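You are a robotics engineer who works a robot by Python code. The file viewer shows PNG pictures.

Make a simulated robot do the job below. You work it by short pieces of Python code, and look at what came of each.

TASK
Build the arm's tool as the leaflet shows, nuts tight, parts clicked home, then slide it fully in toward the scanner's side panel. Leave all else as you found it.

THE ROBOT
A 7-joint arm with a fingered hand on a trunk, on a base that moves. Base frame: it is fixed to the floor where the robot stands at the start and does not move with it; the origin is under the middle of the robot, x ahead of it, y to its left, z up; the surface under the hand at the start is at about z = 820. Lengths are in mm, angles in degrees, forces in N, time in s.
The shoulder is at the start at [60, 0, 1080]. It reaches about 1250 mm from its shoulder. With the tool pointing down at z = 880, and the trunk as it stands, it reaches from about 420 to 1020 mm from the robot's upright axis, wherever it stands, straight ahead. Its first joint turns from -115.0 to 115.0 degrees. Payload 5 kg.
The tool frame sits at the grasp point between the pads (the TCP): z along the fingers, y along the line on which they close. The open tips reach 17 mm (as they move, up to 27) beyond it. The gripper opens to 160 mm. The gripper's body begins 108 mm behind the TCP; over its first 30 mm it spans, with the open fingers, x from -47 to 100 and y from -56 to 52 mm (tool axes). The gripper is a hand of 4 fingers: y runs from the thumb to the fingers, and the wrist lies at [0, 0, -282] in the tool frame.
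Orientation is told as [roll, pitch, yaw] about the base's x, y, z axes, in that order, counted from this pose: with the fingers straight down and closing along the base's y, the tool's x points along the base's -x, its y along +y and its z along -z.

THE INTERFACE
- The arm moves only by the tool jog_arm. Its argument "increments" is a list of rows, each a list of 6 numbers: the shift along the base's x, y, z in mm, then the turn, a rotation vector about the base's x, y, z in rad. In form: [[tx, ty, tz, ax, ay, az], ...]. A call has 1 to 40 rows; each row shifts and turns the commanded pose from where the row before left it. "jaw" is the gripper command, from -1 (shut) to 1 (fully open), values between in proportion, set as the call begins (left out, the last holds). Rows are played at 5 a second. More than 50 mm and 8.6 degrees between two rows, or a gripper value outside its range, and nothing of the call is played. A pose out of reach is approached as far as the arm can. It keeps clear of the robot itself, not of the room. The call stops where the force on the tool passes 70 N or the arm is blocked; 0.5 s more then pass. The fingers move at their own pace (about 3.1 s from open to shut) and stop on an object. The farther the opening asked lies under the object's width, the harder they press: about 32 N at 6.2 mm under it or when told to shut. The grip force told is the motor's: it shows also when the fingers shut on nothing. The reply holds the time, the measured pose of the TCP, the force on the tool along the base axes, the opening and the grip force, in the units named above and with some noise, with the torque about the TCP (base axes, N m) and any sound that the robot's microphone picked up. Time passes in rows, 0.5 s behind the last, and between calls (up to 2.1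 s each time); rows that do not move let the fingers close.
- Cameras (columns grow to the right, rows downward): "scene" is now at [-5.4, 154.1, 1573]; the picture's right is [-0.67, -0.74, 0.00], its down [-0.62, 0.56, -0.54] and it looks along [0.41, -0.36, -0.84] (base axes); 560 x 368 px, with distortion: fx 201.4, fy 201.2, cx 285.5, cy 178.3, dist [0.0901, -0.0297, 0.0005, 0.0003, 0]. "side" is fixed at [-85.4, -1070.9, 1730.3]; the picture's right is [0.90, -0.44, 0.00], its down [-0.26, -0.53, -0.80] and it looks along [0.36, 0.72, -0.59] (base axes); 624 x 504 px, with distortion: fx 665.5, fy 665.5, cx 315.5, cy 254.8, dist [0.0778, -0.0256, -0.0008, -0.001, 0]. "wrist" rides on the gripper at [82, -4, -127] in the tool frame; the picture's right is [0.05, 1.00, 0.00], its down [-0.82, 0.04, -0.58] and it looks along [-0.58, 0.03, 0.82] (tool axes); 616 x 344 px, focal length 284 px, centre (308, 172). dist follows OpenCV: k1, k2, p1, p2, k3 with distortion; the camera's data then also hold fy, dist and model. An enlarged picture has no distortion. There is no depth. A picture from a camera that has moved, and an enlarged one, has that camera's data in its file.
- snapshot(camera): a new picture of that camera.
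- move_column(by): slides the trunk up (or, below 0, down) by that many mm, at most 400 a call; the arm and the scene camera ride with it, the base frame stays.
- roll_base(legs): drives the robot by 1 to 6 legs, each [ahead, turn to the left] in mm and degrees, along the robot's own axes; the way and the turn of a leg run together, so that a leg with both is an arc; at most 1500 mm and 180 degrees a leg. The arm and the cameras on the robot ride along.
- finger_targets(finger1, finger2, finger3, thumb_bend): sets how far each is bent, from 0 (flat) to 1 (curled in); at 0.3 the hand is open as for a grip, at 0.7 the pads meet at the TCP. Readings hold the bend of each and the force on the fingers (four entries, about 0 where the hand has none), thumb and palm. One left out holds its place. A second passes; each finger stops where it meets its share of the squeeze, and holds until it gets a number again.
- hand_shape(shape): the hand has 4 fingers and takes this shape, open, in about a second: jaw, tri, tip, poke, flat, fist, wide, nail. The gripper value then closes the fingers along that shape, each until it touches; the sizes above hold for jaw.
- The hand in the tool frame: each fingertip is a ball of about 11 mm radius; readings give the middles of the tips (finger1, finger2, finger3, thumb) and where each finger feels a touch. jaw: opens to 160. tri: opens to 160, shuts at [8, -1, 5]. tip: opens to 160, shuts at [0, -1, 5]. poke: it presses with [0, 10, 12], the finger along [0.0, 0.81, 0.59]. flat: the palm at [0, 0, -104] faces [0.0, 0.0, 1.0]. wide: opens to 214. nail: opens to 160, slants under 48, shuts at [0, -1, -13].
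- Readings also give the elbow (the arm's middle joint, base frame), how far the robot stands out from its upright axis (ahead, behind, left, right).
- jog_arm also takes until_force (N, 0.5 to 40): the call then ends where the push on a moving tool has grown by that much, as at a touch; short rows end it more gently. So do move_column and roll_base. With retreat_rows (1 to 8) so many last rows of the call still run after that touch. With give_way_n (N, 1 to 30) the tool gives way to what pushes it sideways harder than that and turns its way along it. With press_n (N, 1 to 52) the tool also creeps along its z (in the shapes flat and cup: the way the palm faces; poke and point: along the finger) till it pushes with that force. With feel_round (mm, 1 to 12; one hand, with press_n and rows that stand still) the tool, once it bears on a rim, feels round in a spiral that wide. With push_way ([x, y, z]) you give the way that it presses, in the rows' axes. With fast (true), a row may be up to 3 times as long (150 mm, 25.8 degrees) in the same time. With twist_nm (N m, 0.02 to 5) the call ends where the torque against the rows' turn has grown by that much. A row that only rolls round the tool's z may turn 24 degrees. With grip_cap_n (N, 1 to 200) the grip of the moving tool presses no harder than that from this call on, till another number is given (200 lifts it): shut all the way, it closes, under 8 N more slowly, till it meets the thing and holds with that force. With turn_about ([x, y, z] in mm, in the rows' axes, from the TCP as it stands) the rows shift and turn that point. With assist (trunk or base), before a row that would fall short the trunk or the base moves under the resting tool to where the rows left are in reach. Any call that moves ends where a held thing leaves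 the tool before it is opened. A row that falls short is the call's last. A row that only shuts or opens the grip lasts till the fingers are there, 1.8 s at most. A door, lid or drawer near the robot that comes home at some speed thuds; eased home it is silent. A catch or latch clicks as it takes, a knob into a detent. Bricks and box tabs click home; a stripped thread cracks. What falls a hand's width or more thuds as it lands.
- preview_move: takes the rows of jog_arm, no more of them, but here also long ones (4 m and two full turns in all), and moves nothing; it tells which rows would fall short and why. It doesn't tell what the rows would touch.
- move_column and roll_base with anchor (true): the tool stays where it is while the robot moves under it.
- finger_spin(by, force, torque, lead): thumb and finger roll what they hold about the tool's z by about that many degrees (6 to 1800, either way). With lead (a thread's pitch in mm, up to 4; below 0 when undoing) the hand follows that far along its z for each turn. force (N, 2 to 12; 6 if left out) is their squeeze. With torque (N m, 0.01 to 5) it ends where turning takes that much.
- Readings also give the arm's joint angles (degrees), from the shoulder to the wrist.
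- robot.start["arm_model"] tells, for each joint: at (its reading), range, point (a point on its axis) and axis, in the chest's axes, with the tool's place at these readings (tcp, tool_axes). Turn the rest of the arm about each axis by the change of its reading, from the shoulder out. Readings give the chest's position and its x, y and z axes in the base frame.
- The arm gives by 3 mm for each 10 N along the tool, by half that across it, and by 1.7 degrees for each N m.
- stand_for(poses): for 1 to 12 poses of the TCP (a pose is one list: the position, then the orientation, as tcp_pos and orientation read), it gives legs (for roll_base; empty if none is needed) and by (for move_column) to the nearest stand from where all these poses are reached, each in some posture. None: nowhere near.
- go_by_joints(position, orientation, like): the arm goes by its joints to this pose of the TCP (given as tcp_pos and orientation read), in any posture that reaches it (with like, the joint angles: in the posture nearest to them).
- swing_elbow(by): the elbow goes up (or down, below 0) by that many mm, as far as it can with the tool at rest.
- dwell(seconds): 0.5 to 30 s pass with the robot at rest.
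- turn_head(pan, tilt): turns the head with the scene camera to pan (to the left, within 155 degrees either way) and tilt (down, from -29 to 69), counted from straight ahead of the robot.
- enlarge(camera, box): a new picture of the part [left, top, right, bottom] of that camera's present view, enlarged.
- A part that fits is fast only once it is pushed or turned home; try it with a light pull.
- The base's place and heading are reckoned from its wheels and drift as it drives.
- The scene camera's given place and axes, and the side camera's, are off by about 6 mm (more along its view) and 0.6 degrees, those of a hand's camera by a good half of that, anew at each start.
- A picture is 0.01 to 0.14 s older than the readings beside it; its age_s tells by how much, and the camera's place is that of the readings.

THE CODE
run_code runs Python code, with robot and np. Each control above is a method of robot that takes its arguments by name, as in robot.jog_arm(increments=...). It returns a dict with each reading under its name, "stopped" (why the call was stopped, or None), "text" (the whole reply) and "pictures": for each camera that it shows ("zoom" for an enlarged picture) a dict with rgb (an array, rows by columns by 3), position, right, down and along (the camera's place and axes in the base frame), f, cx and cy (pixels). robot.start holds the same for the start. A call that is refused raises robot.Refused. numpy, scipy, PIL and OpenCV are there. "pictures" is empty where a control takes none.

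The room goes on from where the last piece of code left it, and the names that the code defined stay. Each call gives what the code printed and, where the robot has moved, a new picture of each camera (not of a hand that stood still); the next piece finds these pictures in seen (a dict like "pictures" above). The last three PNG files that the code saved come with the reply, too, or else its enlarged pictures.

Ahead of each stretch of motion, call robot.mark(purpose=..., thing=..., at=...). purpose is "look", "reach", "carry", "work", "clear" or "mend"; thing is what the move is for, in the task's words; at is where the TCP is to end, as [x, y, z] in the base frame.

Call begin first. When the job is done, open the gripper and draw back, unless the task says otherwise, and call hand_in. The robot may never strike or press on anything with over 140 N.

Request:
begin()

```text
The code runs in /workdir/runs/start0.
clock: 0.0
tcp_pos: [522.2, -399.6, 1056.7]
orientation: [0.0, -0.1, 0.0]
force: [1.1, 0.0, 0.1]
torque: [-0.02, -0.01, 0.01]
gripper_width: 160.3
grip_force: 0.1
shape: jaw
bend: [0.3, 0.3, 0.3, 0.3]
finger forces: [0.1, 0.0, 0.0, 0.0, 0.0, 0.0]
fingertips: [[30.4, 90.3, 7.2], [0.4, 90.4, 6.6], [-30.3, 90.5, 6.8], [0.4, -91.6, 3.8]]
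joint angles: [60.0, 19.3, 23.7, 103.5, -8.9, 59.1, -122.9]
elbow: [177.9, -165.7, 1537.7]
trunk travel left (down, up): [-435.0, 555.0]
robot x, y, heading: [-4.5, -4.1, 0.1]
stands out: [589.0, 310.0, 350.0, 507.0]
chest position: [-0.6, 0.2, 1079.5]
chest axes: [[1.0, 0.0, -0.0001], [0.0, 1.0, 0.0001], [0.0001, -0.0001, 1.0]]
head pan, tilt: [-41.9, 57.0]
at 0 s; pictures: scene, wrist, side
```

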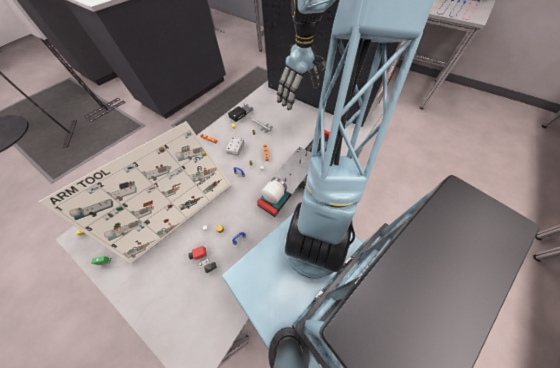

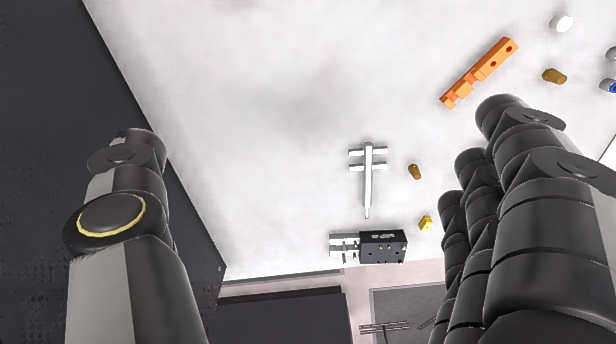

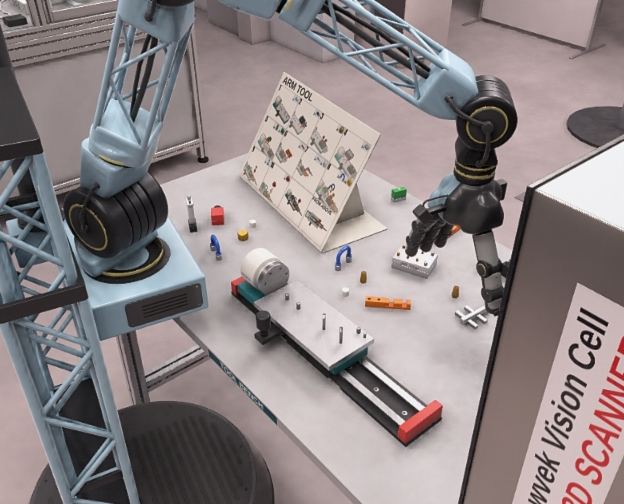

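```python
from PIL import Image
import cv2, json
def save(p,name,scale=1):
    im=Image.fromarray(p['rgb'])
    if scale!=1: im=im.resize((int(im.width*scale),int(im.height*scale)),Image.LANCZOS)
    im.save(name)
r=robot.enlarge(camera='scene',box=[30,110,240,270]); z=r['pictures']['zoom']; print(z['rgb'].shape, {k:v for k,v in z.items() if k!='rgb'}); save(z,'a.png')
r=robot.enlarge(camera='side',box=[230,60,400,260]); z=r['pictures']['zoom']; print(z['rgb'].shape); save(z,'b.png')
print(robot.start.keys()); print(robot.start['arm_model'])
print({k:v for k,v in robot.start['pictures']['scene'].items() if k!='rgb'})
```

```text
(369, 560, 3) {'position': array([  -5.4,  154.1, 1573. ]), 'right': array([-0.6681, -0.744 ,  0.    ]), 'down': array([-0.6238,  0.5602, -0.5449]), 'along': array([ 0.4055, -0.3641, -0.8385]), 'f': 472.4, 'cx': 613.0, 'cy': 158.1, 'age_s': 0.021}
(503, 624, 3)
dict_keys(['stopped', 'text', 'clock', 'tcp_pos', 'orientation', 'force', 'torque', 'gripper_width', 'grip_force', 'shape', 'bend', 'finger forces', 'fingertips', 'joint angles', 'elbow', 'trunk travel left (down, up)', 'robot x, y, heading', 'stands out', 'chest position', 'chest axes', 'head pan, tilt', 'pictures', 'arm_model'])
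{'at': [60.0, 19.27, 23.71, 103.48, -8.9, 59.07, -122.89], 'range': [[-112.0, 112.0], [-18.0, 155.0], [-147.0, 147.0], [2.0, 147.0], [-164.0, 164.0], [-115.0, 115.0], [-172.0, 172.0]], 'point': [[59.9, 0.1, -99.9], [59.9, 0.1, 0.1], [84.6, -42.7, 141.5], [176.0, -166.2, 458.3], [297.0, -252.4, 419.1], [522.8, -398.3, 258.1], [522.8, -398.3, 188.1]], 'axis': [[0.0001, -0.0001, -1.0], [0.866, 0.5, 0.0], [0.165, -0.2857, 0.944], [0.6032, 0.7865, 0.1326], [0.7204, -0.4658, -0.5138], [0.5429, 0.8398, -0.0001], [0.0001, -0.0002, -1.0]], 'slides': [False, False, False, False, False, False, False], 'tcp': [522.8, -398.4, -23.6], 'tool_axes': [[-1.0, -0.0001, -0.0001], [-0.0001, 1.0, -0.0002], [0.0001, -0.0002, -1.0]]}
{'position': array([  -5.4,  154.1, 1573. ]), 'right': array([-0.6681, -0.744 ,  0.    ]), 'down': array([-0.6238,  0.5602, -0.5449]), 'along': array([ 0.4055, -0.3641, -0.8385]), 'f': 201.4, 'cx': 285.5, 'cy': 178.3, 'fy': 201.2, 'dist': array([ 0.0901, -0.0297,  0.0005,  0.0003,  0.    ]), 'model': 'radial', 'age_s': 0.021}
at 0 s; pictures: a.png, b.png
```

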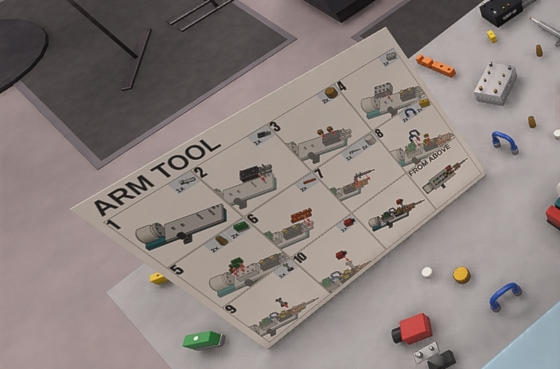

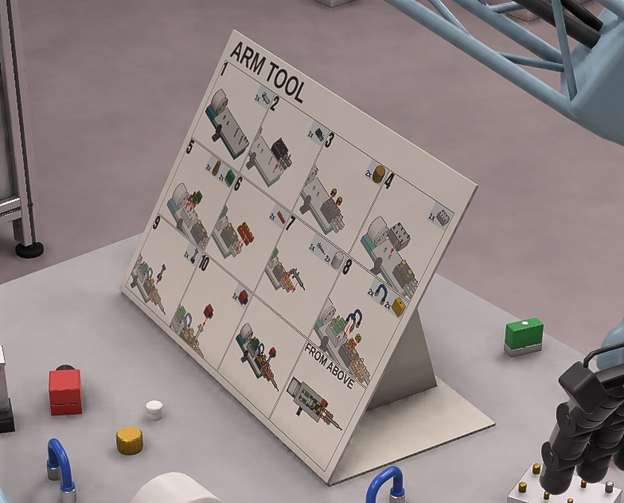

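```python
def cam_proj(c,P):
    P=np.atleast_2d(np.array(P,float))-c['position']
    R=np.array([c['right'],c['down'],c['along']])
    q=P@R.T
    x=q[:,0]/q[:,2]; y=q[:,1]/q[:,2]
    if 'dist' in c:
        k1,k2,p1,p2,k3=c['dist']; r2=x*x+y*y
        d=1+k1*r2+k2*r2**2+k3*r2**3
        x,y=x*d+2*p1*x*y+p2*(r2+2*x*x), y*d+p1*(r2+2*y*y)+2*p2*x*y
    return np.c_[c['f']*x+c['cx'], c.get('fy',c['f'])*y+c['cy']]
def cam_ray(c,uv):
    u,v=uv
    x=(u-c['cx'])/c['f']; y=(v-c['cy'])/c.get('fy',c['f'])
    if 'dist' in c:
        K=np.array([[c['f'],0,c['cx']],[0,c.get('fy',c['f']),c['cy']],[0,0,1.]])
        x,y=cv2.undistortPointsIter(np.array([[[u,v]]],float),K,np.array(c['dist']),None,None,(3,50,1e-9))[0,0]
    d=x*np.array(c['right'])+y*np.array(c['down'])+np.array(c['along'])
    return np.array(c['position'],float), d/np.linalg.norm(d)
def onz(c,uv,z):
    o,d=cam_ray(c,uv); return o+d*(z-o[2])/d[2]
def tri(*obs):
    A=np.zeros((3,3));b=np.zeros(3);rs=[]
    for c,uv in obs:
        o,d=cam_ray(c,uv); M=np.eye(3)-np.outer(d,d); A+=M;b+=M@o; rs.append((M,o))
    p=np.linalg.solve(A,b)
    return p,[round(float(np.linalg.norm(M@(p-o))),1) for M,o in rs]
def zoom(cam,box):
    return robot.enlarge(camera=cam,box=[int(b) for b in box])['pictures']['zoom']
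zs=zoom('scene',[30,110,240,270]); zd=zoom('side',[230,60,400,260])
cs=[(71,208),(387,28),(484,174),(267,346)]
cd=[(234,30),(477,185),(331,483),(121,291)]
LC=[]
for a,b in zip(cs,cd):
    p,e=tri((zs,a),(zd,b)); print(p.round(1),e); LC.append(p)
print([np.linalg.norm(LC[i]-LC[(i+1)%4]) for i in range(4)])
S0=robot.start['pictures']
```

```text
[ 579.9  445.5 1093. ] [4.6, 4.6]
[ 622.8   39.9 1087.8] [2.4, 2.4]
[483.   30.6 826.3] [4.7, 4.7]
[438.8 435.4 832.7] [8.1, 8.1]
[np.float64(407.89481997357876), np.float64(296.68485767945094), np.float64(407.29583875455756), np.float64(296.19462272073844)]
at 0 s; pictures: 004_zoom.png, 005_zoom.png
```

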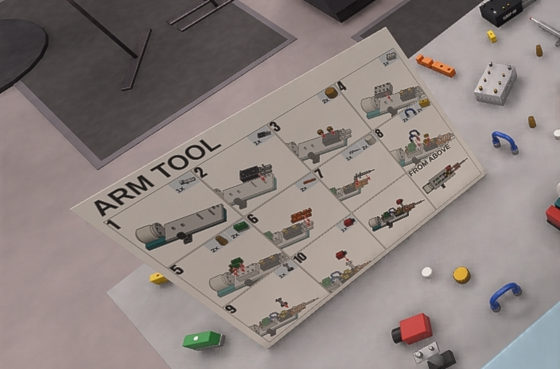

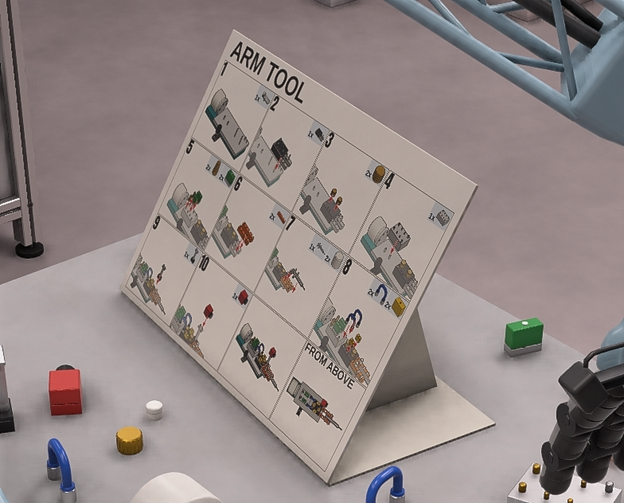

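```python
def normc(c,uv): return [(uv[0]-c['cx'])/c['f'],(uv[1]-c['cy'])/c['f']]
LW,LH=407,296
src=np.float32([[0,0],[LW,0],[LW,LH],[0,LH]])
Hs={'scene':cv2.getPerspectiveTransform(src,np.float32([normc(zs,a) for a in cs])),
    'side':cv2.getPerspectiveTransform(src,np.float32([normc(zd,a) for a in cd]))}
def panel(cam,x0,y0,x1,y1,s=7):
    H=Hs[cam]; c=S0[cam]
    pts=cv2.perspectiveTransform(np.float32([[[x0,y0],[x1,y0],[x1,y1],[x0,y1]]]),H)[0]
    P=[c['position']+1000*(p[0]*c['right']+p[1]*c['down']+c['along']) for p in pts]
    uv=cam_proj(c,P); lo=uv.min(0)-2; hi=uv.max(0)+2
    z=zoom(cam,[lo[0],lo[1],hi[0]+1,hi[1]+1])
    K=np.array([[z['f'],0,z['cx']],[0,z['f'],z['cy']],[0,0,1]])
    A=np.array([[1/s,0,x0],[0,1/s,y0],[0,0,1]])
    return cv2.warpPerspective(z['rgb'],K@H@A,(int((x1-x0)*s),int((y1-y0)*s)),flags=cv2.INTER_CUBIC|cv2.WARP_INVERSE_MAP),z
im,z=panel('side',0,0,LW,LH,3); Image.fromarray(im).save('a.png'); print(z['f'])
im,z=panel('scene',0,0,LW,LH,3); Image.fromarray(im).save('b.png'); print(z['f'])
```

```text
1821.0
517.4
at 0 s; pictures: a.png, b.png
```

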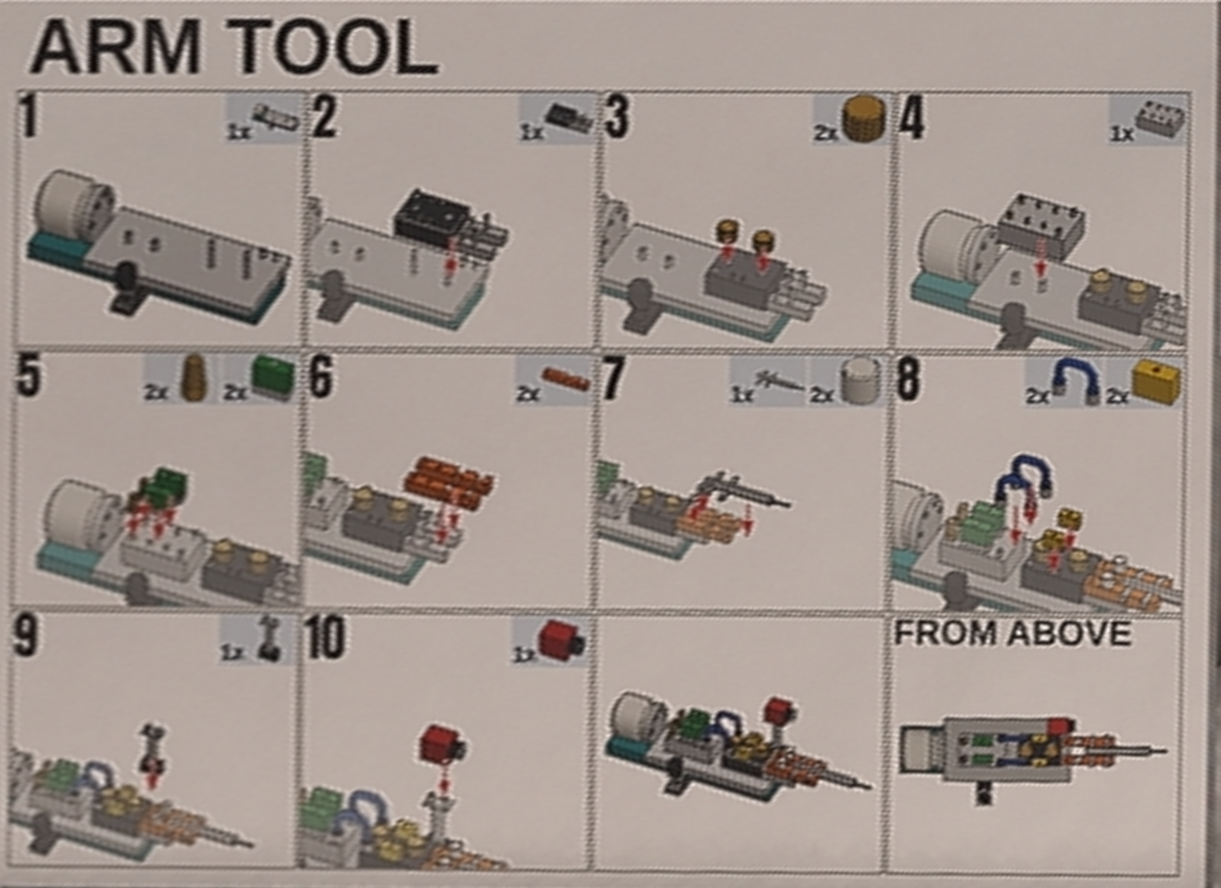

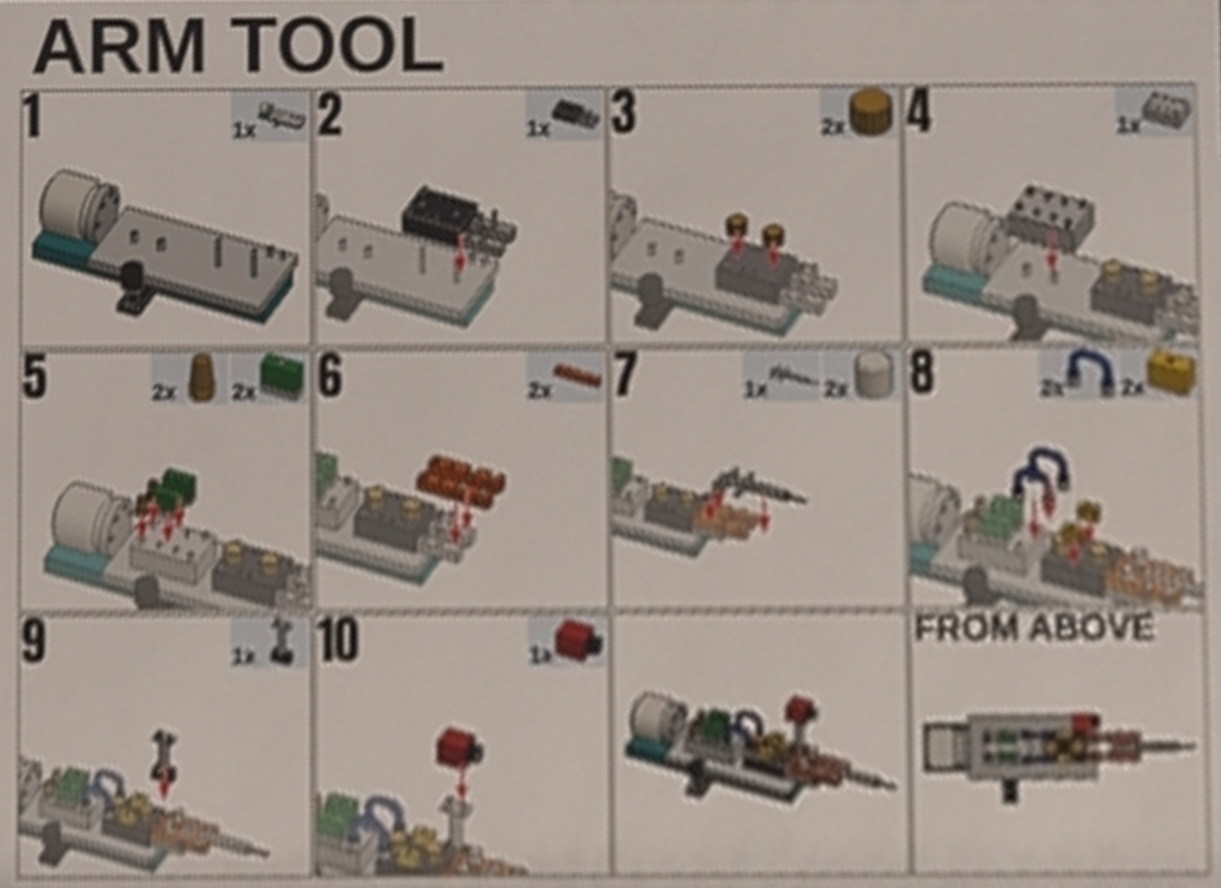

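```python
def pan(i,cam='side',s=7):
    r,c=divmod(i-1,4)
    x0=4+c*97.5; y0=29+r*87
    return panel(cam,x0-1,y0-1,x0+100,y0+89,s)
for n,ids in zip('abc',[(1,2),(3,4),(5,6)]):
    ims=[pan(i) for i in ids]; print([z['f'] for _,z in ims])
    Image.fromarray(np.hstack([a for a,_ in ims])).save(n+'.png')
```

```text
[6381.8, 6258.2]
[5914.5, 5705.5]
[6480.4, 6121.4]
at 0 s; pictures: a.png, b.png, c.png
```

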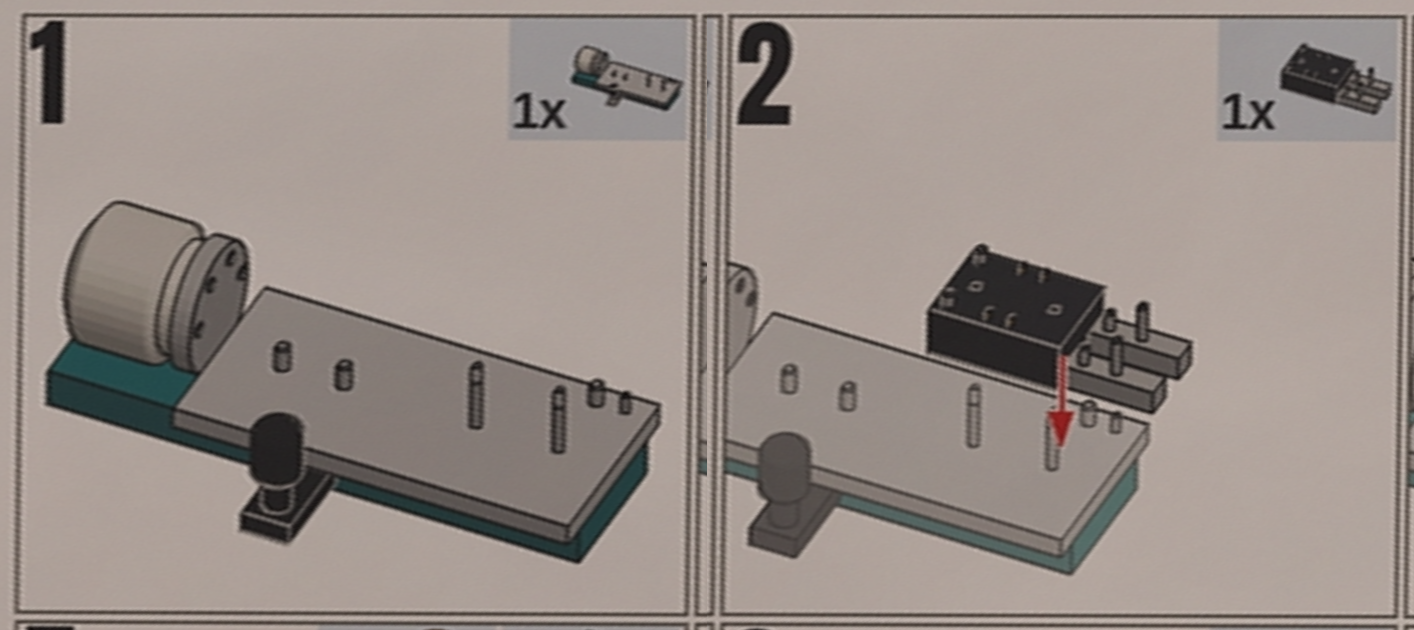

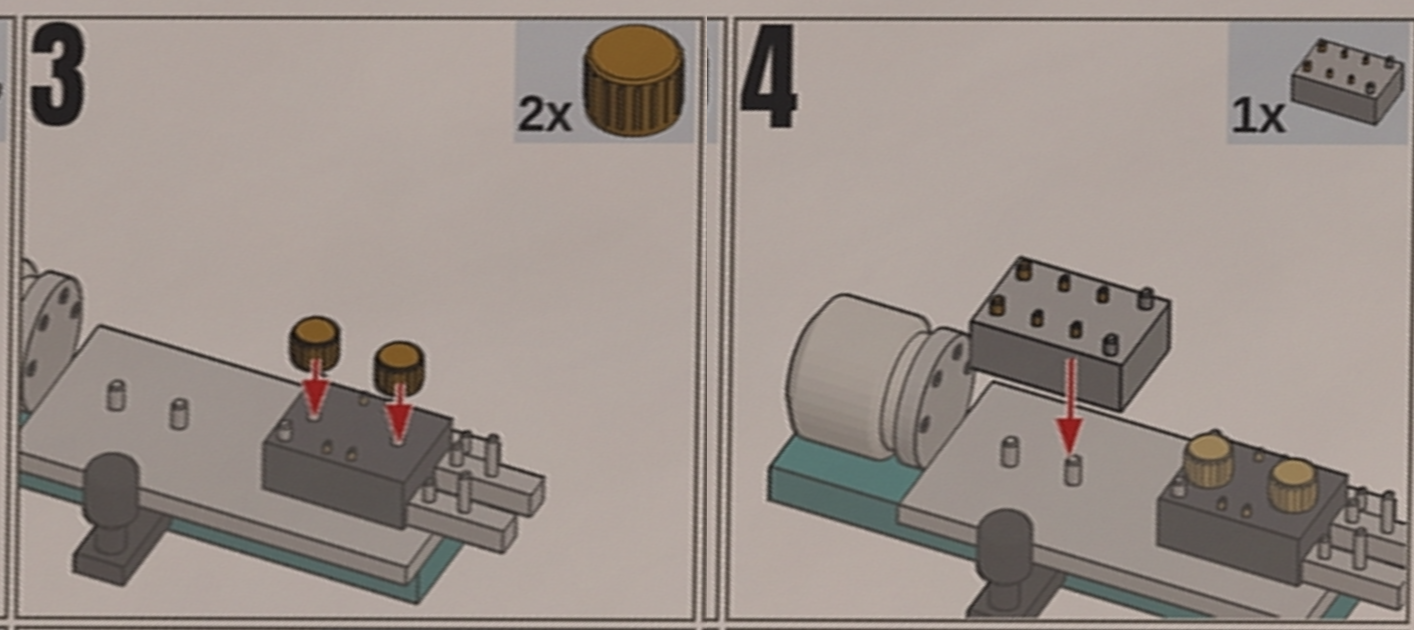

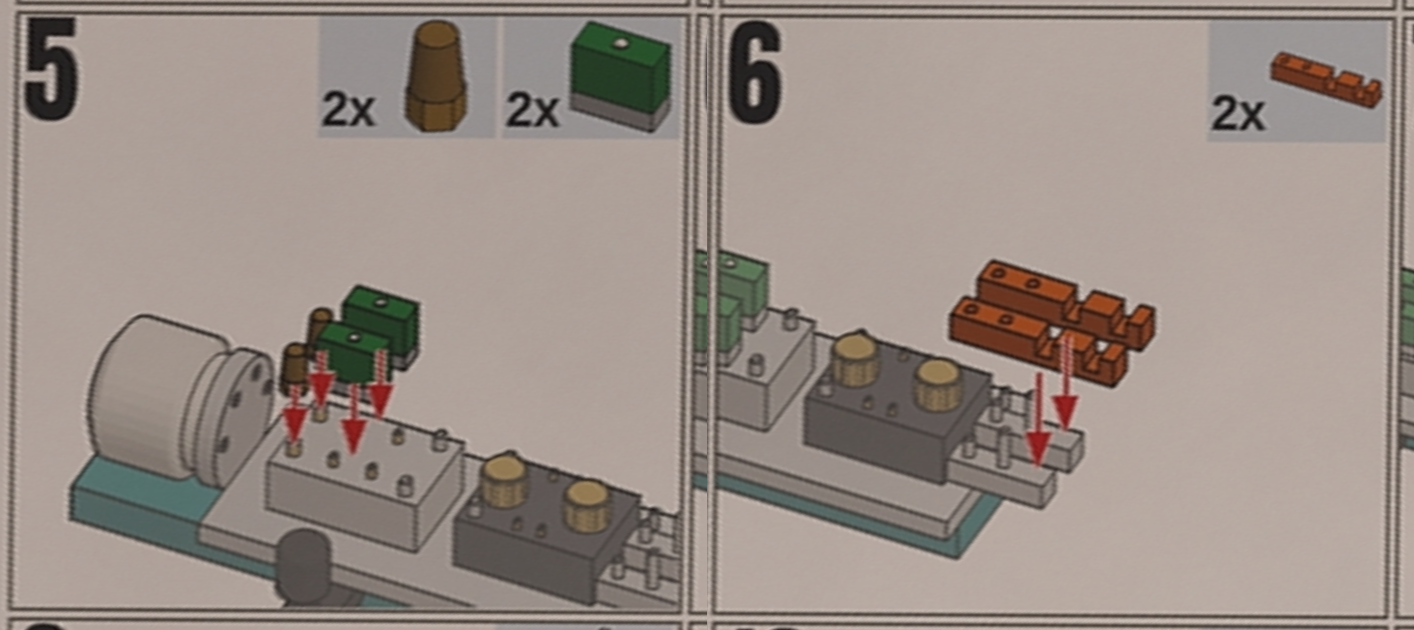

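```python
for n,ids in zip('abc',[(7,8),(9,10),(11,12)]):
    ims=[pan(i) for i in ids]; print([z['f'] for _,z in ims])
    Image.fromarray(np.hstack([a for a,_ in ims])).save(n+'.png')
```

```text
[6007.5, 5591.6]
[6460.4, 6211.9]
[5881.4, 5682.4]
at 0 s; pictures: a.png, b.png, c.png
```

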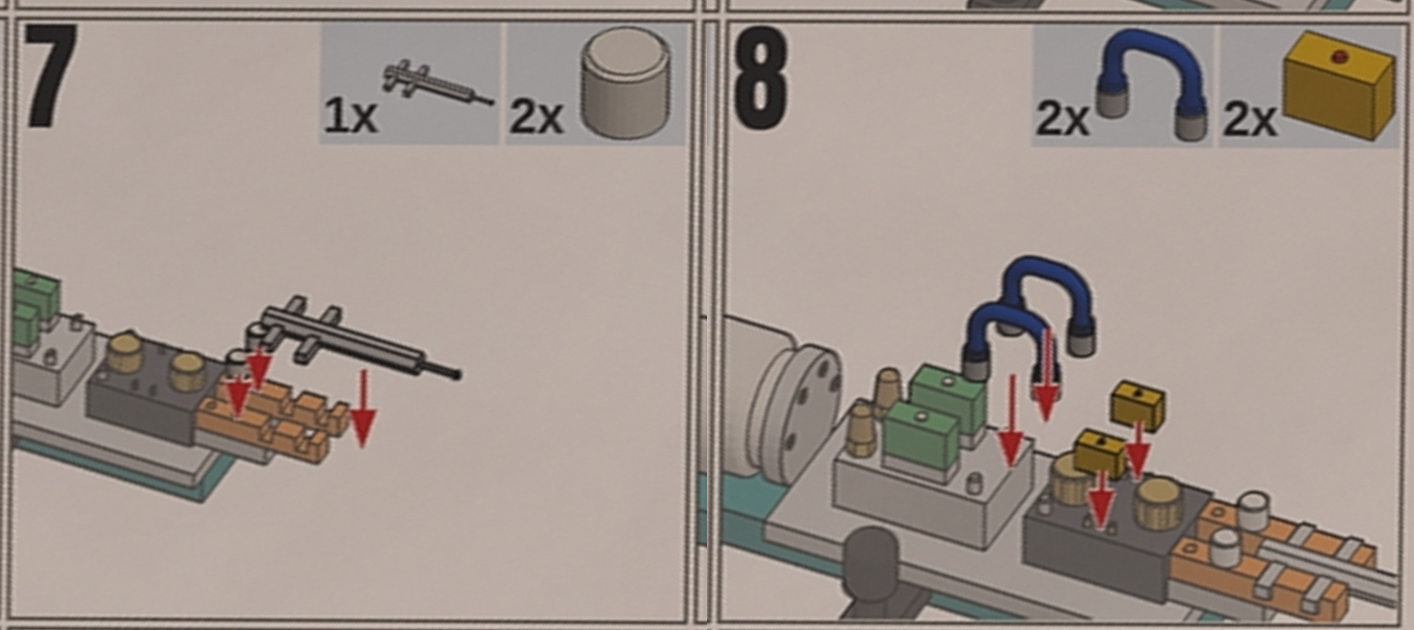

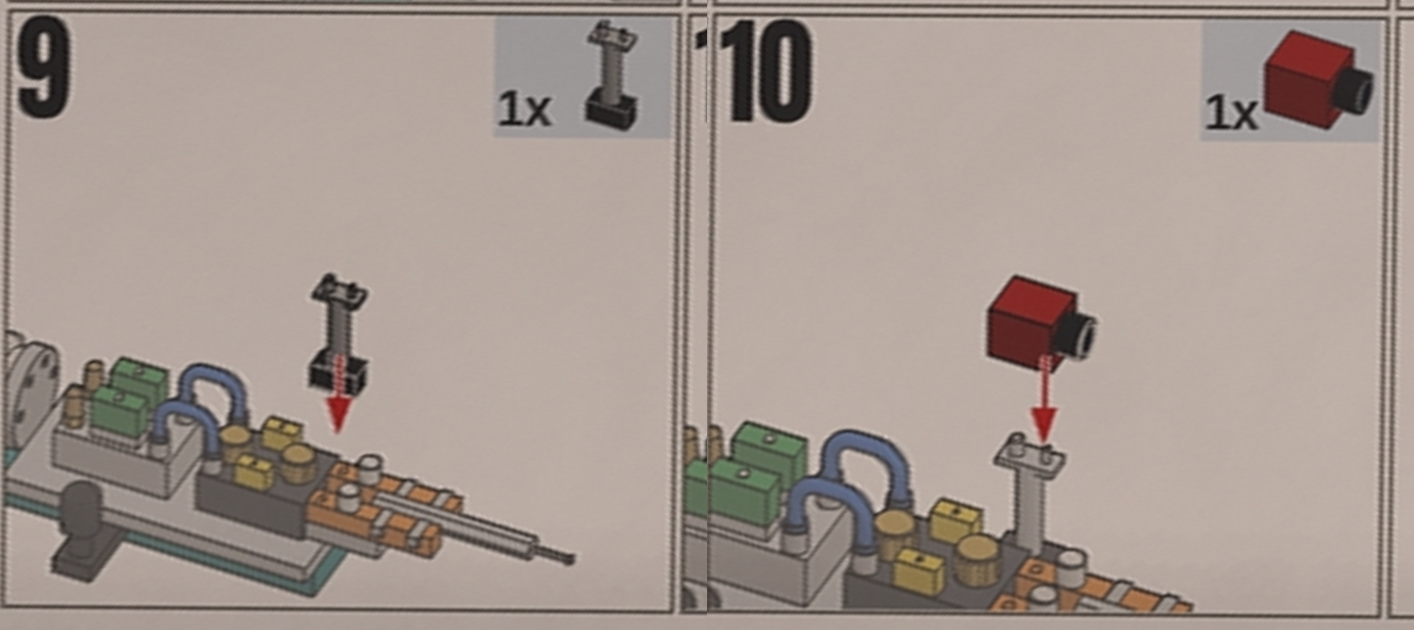

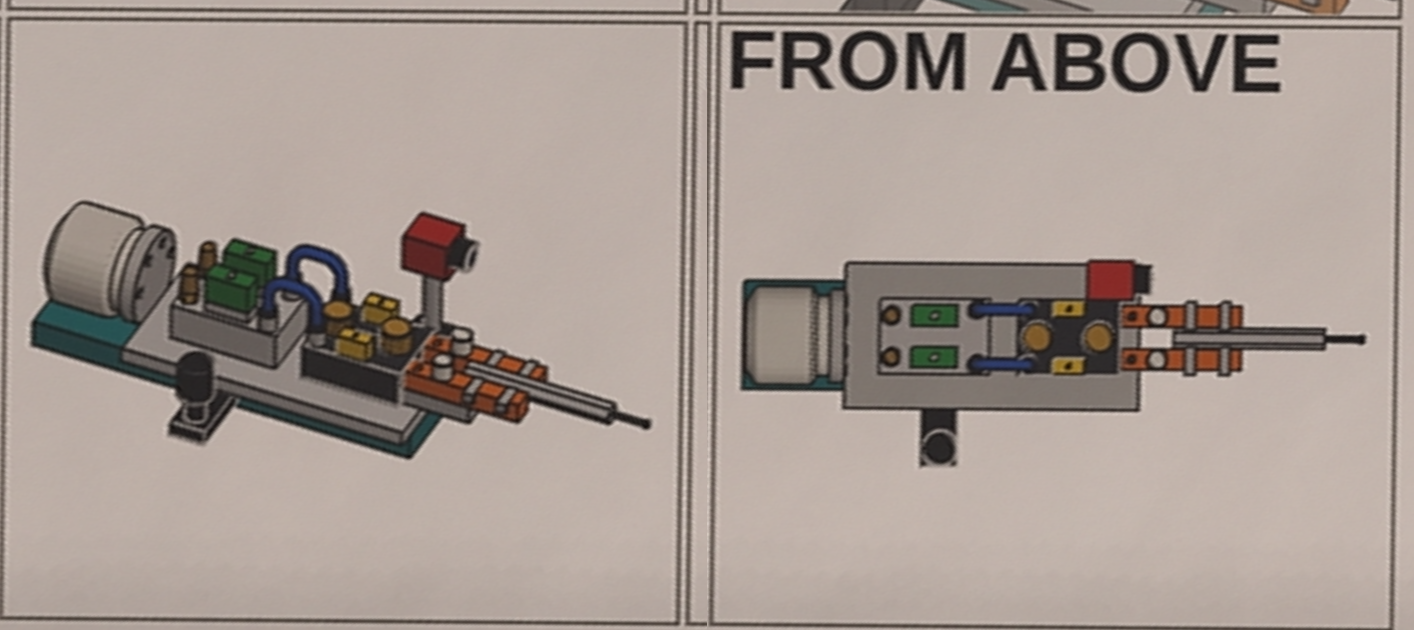

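```python
def zs_(cam,box,name,scale=2):
    z=zoom(cam,box); save(z,name,scale); return z
A1=zs_('side',[170,170,330,300],'a.png')
A2=zs_('side',[320,170,520,332],'b.png')
A3=zs_('side',[210,240,460,450],'c.png')
```

```text
at 0 s; pictures: a.png, b.png, c.png
```

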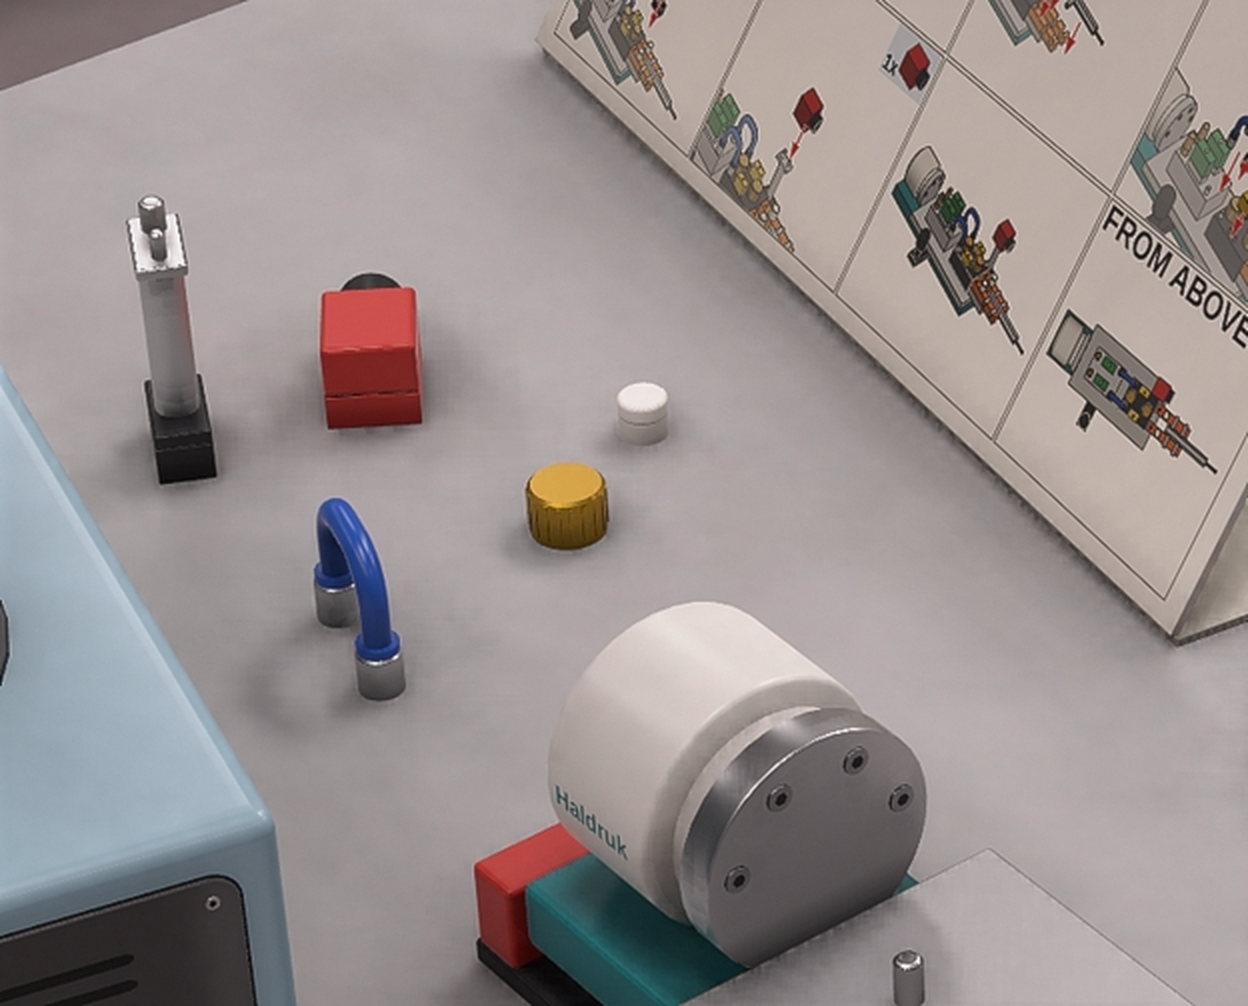

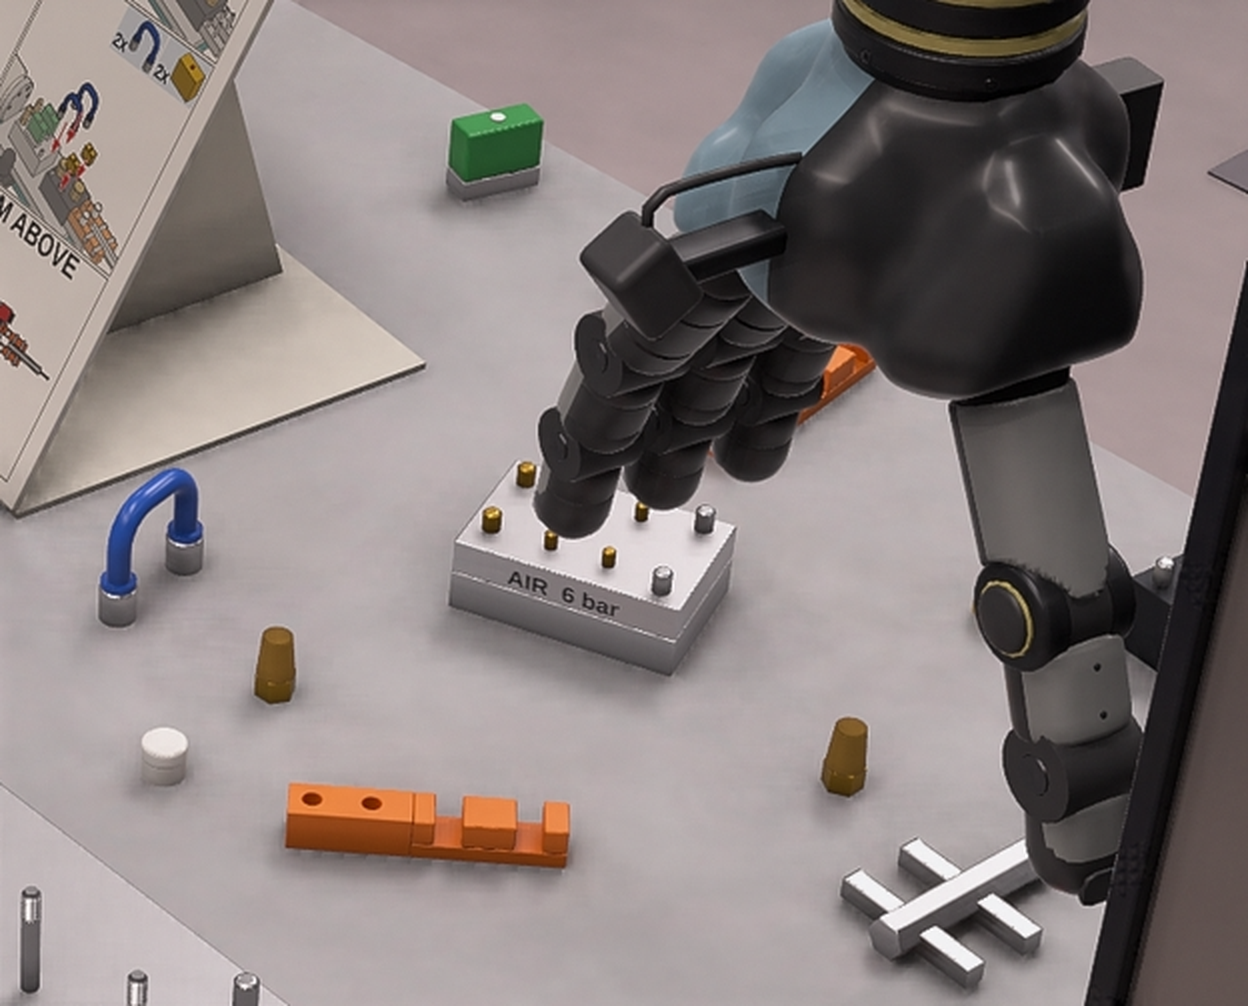

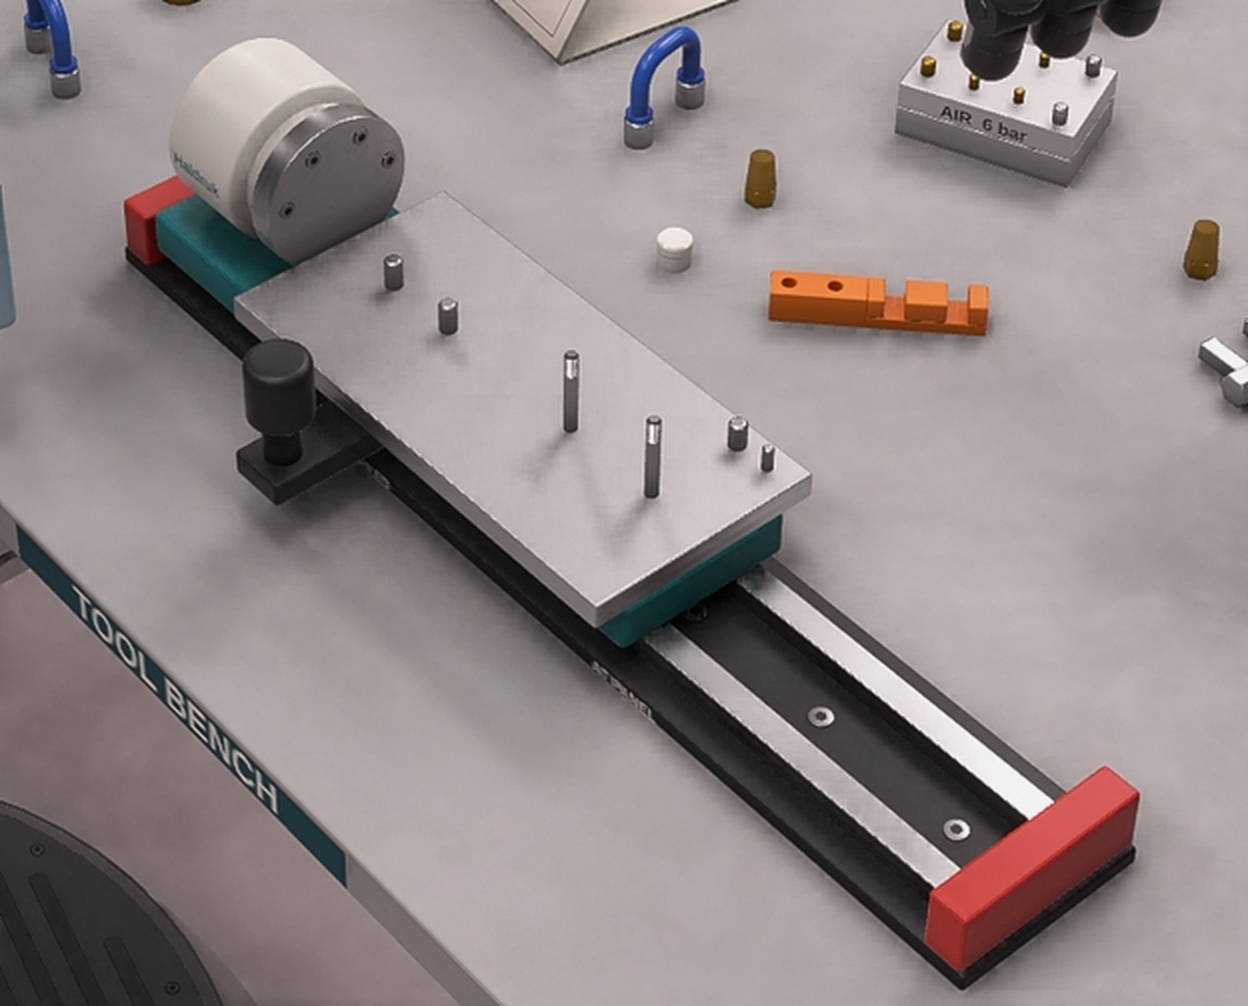

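```python
B1=zs_('scene',[180,90,330,190],'a.png')
B2=zs_('scene',[170,180,320,280],'b.png')
B3=zs_('scene',[50,200,200,300],'c.png')
```

```text
at 0 s; pictures: a.png, b.png, c.png
```

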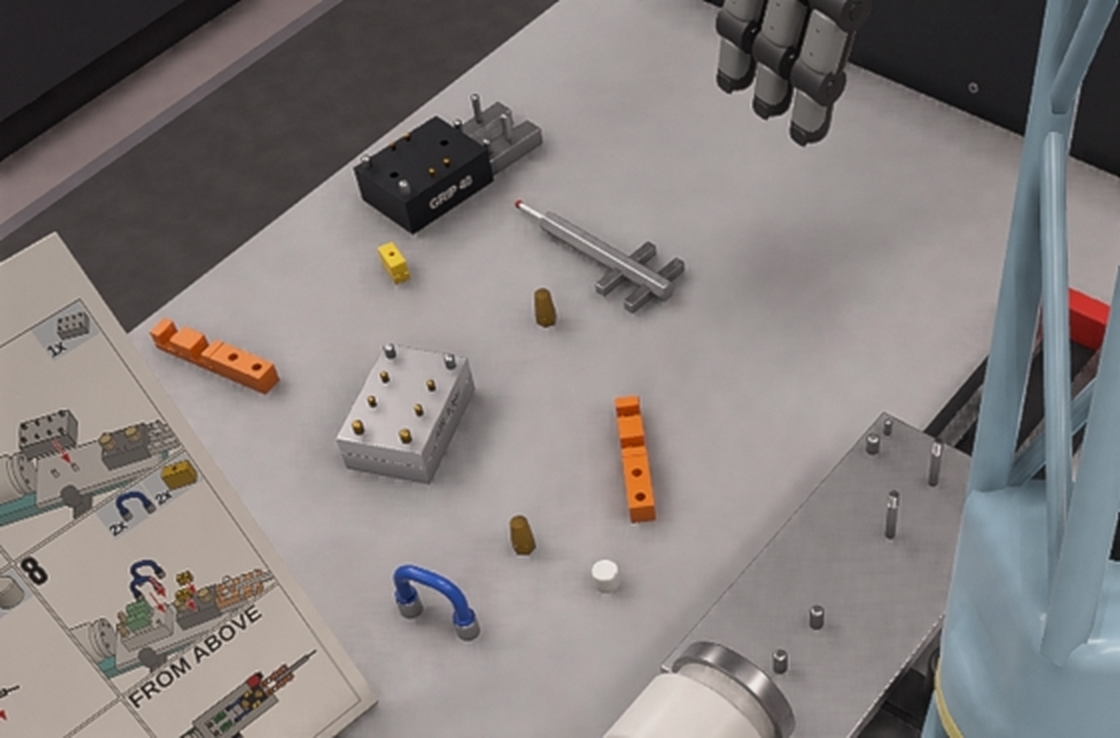

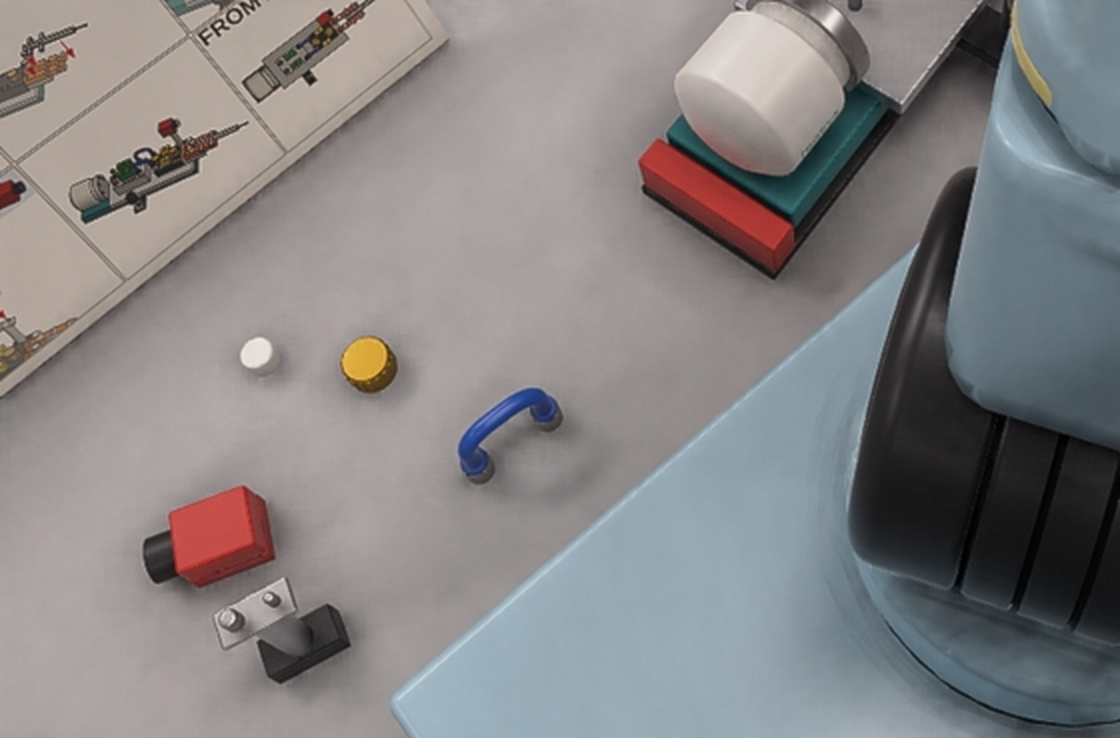

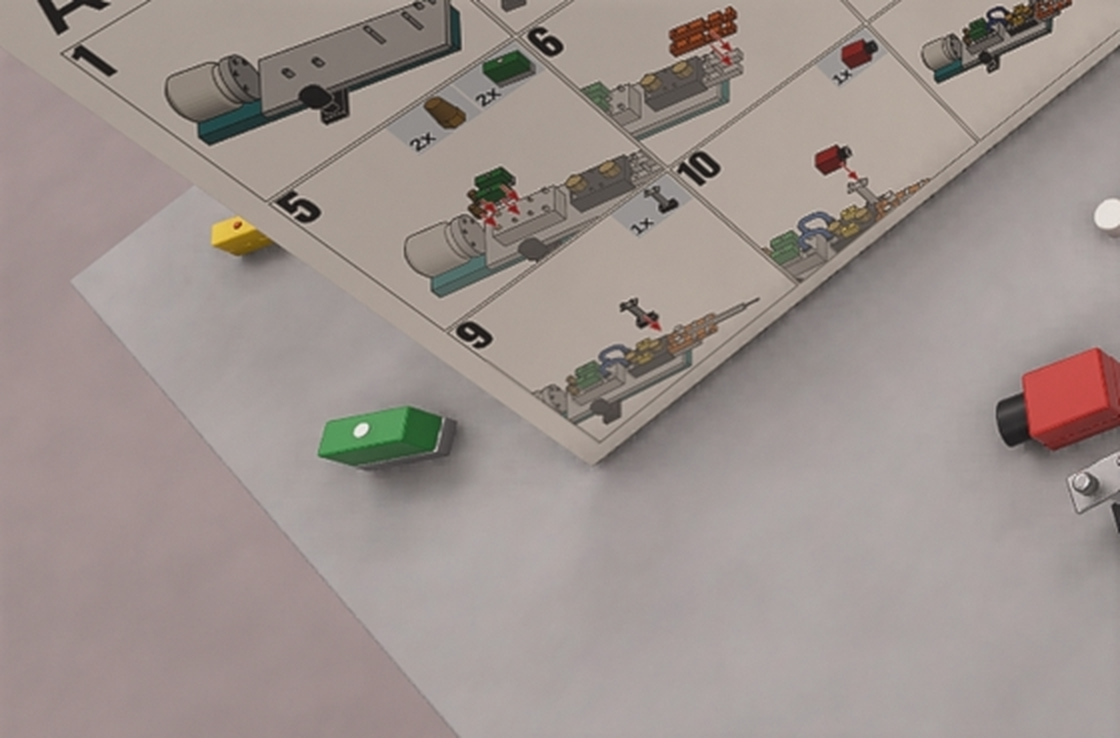

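```python
np.set_printoptions(precision=1,suppress=True)
h=lambda u,v:(u/2,v/2)
def T(name,*obs):
    p,e=tri(*[(c,h(*uv)) for c,uv in obs]); print(name,p,e); return p
T('nut top',(A1,(567,484)),(B2,(366,358)))
T('cap top',(A1,(642,399)),(B2,(256,354)))
T('mast big pin',(A1,(151,203)),(B2,(229,618)))
T('mast small pin',(A1,(157,236)),(B2,(270,597)))
T('cap2 top',(A2,(164,743)),(B1,(604,571)))
T('sil1 top',(A2,(277,634)),(B1,(519,521)))
T('sil2 top',(A2,(851,725)),(B1,(542,294)))
T('man pin',(A2,(663,572)),(B1,(450,357)))
T('man pin',(A2,(705,511)),(B1,(389,348)))
T('man pin',(A2,(491,511)),(B1,(405,433)))
T('stud1',(A3,(571,354)),(B1,(893,494)))
T('stud2',(A3,(654,420)),(B1,(937,446)))
T('pin1',(A3,(393,259)),(B1,(780,654)))
T('pin2',(A3,(448,302)),(B1,(817,610)))
T('mpin1',(A3,(738,422)),(B1,(872,438)))
T('mpin2',(A3,(768,447)),(B1,(888,421)))
T('plate corner',(A3,(812,474)),(B1,(884,412)))
T('plate corner',(A3,(234,297)),(B2,(901,106)))
for n,c,uv in [('green1',A2,(495,185)),('green2',B3,(410,445)),('yellow2',B3,(245,243)),('tablecorner',B3,(72,280)),('yellow1',B1,(397,275)),('black',B1,(412,233)),('orange2',B1,(215,365)),('standcorner',A2,(426,365)),('standcorner',A2,(15,515)),('stand',A2,(282,272)),('edge',A2,(1190,495)),('edge',A2,(300,5)),('edge',A3,(0,508)),('edge',A3,(500,1000)),('edge',B1,(558,0)),('edge',B1,(130,332)),('edge',B3,(455,735)),('panel',B1,(850,62)),('panel',B1,(1030,135)),('rail',A3,(963,990)),('rail',A3,(1136,862)),('rail',A3,(127,262))]:
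    print(n,onz(c,h(*uv),820))
```

```text
nut top [340.9 163.1 842.6] [5.5, 5.5]
cap top [381.1 202.7 838.4] [5.6, 5.6]
mast big pin [250.  262.3 912.7] [6.0, 6.0]
mast small pin [246.6 246.  911. ] [6.1, 6.1]
cap2 top [ 458.9 -123.8  836.7] [4.6, 4.6]
sil1 top [ 513.7 -103.5  850.6] [4.4, 4.4]
sil2 top [ 662.2 -231.5  848.9] [3.3, 3.3]
man pin [ 642.9 -145.8  862.5] [3.7, 3.7]
man pin [ 676.9 -121.5  861.6] [3.4, 3.4]
man pin [608.8 -88.1 862.1] [3.8, 3.8]
stud1 [ 344.2 -248.   912.9] [4.6, 4.6]
stud2 [ 355.2 -293.2  910.5] [3.4, 3.4]
pin1 [ 317.9 -140.   889.7] [5.0, 5.0]
pin2 [ 326.3 -174.5  889.5] [4.6, 4.6]
mpin1 [ 397.9 -284.9  886. ] [4.4, 4.4]
mpin2 [ 401.6 -301.8  885.4] [4.3, 4.3]
plate corner [ 415.3 -312.5  874.4] [4.1, 4.1]
plate corner [ 256.4 -116.9  874.5] [4.9, 4.9]
green1 [761.4 151.4 820. ]
green2 [517.4 503.7 820. ]
yellow2 [674.  534.1 820. ]
tablecorner [710.8 603.  820. ]
yellow1 [ 777.7 -182.7  820. ]
black [ 806.8 -215.4  820. ]
orange2 [787.5 -41.6 820. ]
standcorner [666.1  49.9 820. ]
standcorner [477.5  32.9 820. ]
stand [648.8 133.  820. ]
edge [ 877.  -151.1  820. ]
edge [764.8 319.6 820. ]
edge [ 138.5 -137.8  820. ]
edge [ 214.3 -443.3  820. ]
edge [ 959.8 -465.   820. ]
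edge [854.1 -13.9 820. ]
edge [381.  527.3 820. ]
panel [ 738.5 -588.6  820. ]
panel [ 581.4 -629.8  820. ]
rail [ 358.9 -510.4  820. ]
rail [ 444.6 -490.8  820. ]
rail [239.1 -15.1 820. ]
at 0 s; pictures: none, as the robot has not moved
```

```python
import time
poses=[[830,-250,840,0,0,0],[341,163,835,0,0,0],[250,255,890,0,0,0],[260,150,860,0,0,0],[674,534,835,0,0,0],[517,504,840,0,0,0],[761,151,840,0,0,0],[312,-130,920,0,0,100],[350,-270,900,0,0,100],[370,-370,900,0,0,100],[250,-200,900,0,0,100]]
for P in [poses]+[[p] for p in poses]:
    r=robot.stand_for(poses=P); print(P[0] if len(P)==1 else 'all',{k:v for k,v in r.items() if k not in('pictures',)})
```

```text
all {'stopped': None, 'text': 'legs: [[75.0, 0.0], [0.0, 15.0]]\nby: 400.0', 'legs': [[75.0, 0.0], [0.0, 15.0]], 'by': 400.0}
[830, -250, 840, 0, 0, 0] {'stopped': None, 'text': 'legs: [[75.0, 0.0]]\nby: 100.0', 'legs': [[75.0, 0.0]], 'by': 100.0}
[341, 163, 835, 0, 0, 0] {'stopped': None, 'text': 'legs: [[-75.0, 0.0]]\nby: 0.0', 'legs': [[-75.0, 0.0]], 'by': 0.0}
[250, 255, 890, 0, 0, 0] {'stopped': None, 'text': 'legs: []\nby: -100.0', 'legs': [], 'by': -100.0}
[260, 150, 860, 0, 0, 0] {'stopped': None, 'text': 'legs: []\nby: -200.0', 'legs': [], 'by': -200.0}
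[674, 534, 835, 0, 0, 0] {'stopped': None, 'text': 'legs: [[75.0, 0.0]]\nby: 100.0', 'legs': [[75.0, 0.0]], 'by': 100.0}
[517, 504, 840, 0, 0, 0] {'stopped': None, 'text': 'legs: []\nby: 0.0', 'legs': [], 'by': 0.0}
[761, 151, 840, 0, 0, 0] {'stopped': None, 'text': 'legs: []\nby: 0.0', 'legs': [], 'by': 0.0}
[312, -130, 920, 0, 0, 100] {'stopped': None, 'text': 'legs: [[-75.0, 0.0]]\nby: 0.0', 'legs': [[-75.0, 0.0]], 'by': 0.0}
[350, -270, 900, 0, 0, 100] {'stopped': None, 'text': 'legs: []\nby: 0.0', 'legs': [], 'by': 0.0}
[370, -370, 900, 0, 0, 100] {'stopped': None, 'text': 'legs: []\nby: 0.0', 'legs': [], 'by': 0.0}
[250, -200, 900, 0, 0, 100] {'stopped': None, 'text': 'legs: []\nby: -200.0', 'legs': [], 'by': -200.0}
at 0 s; pictures: scene, wrist, side
```

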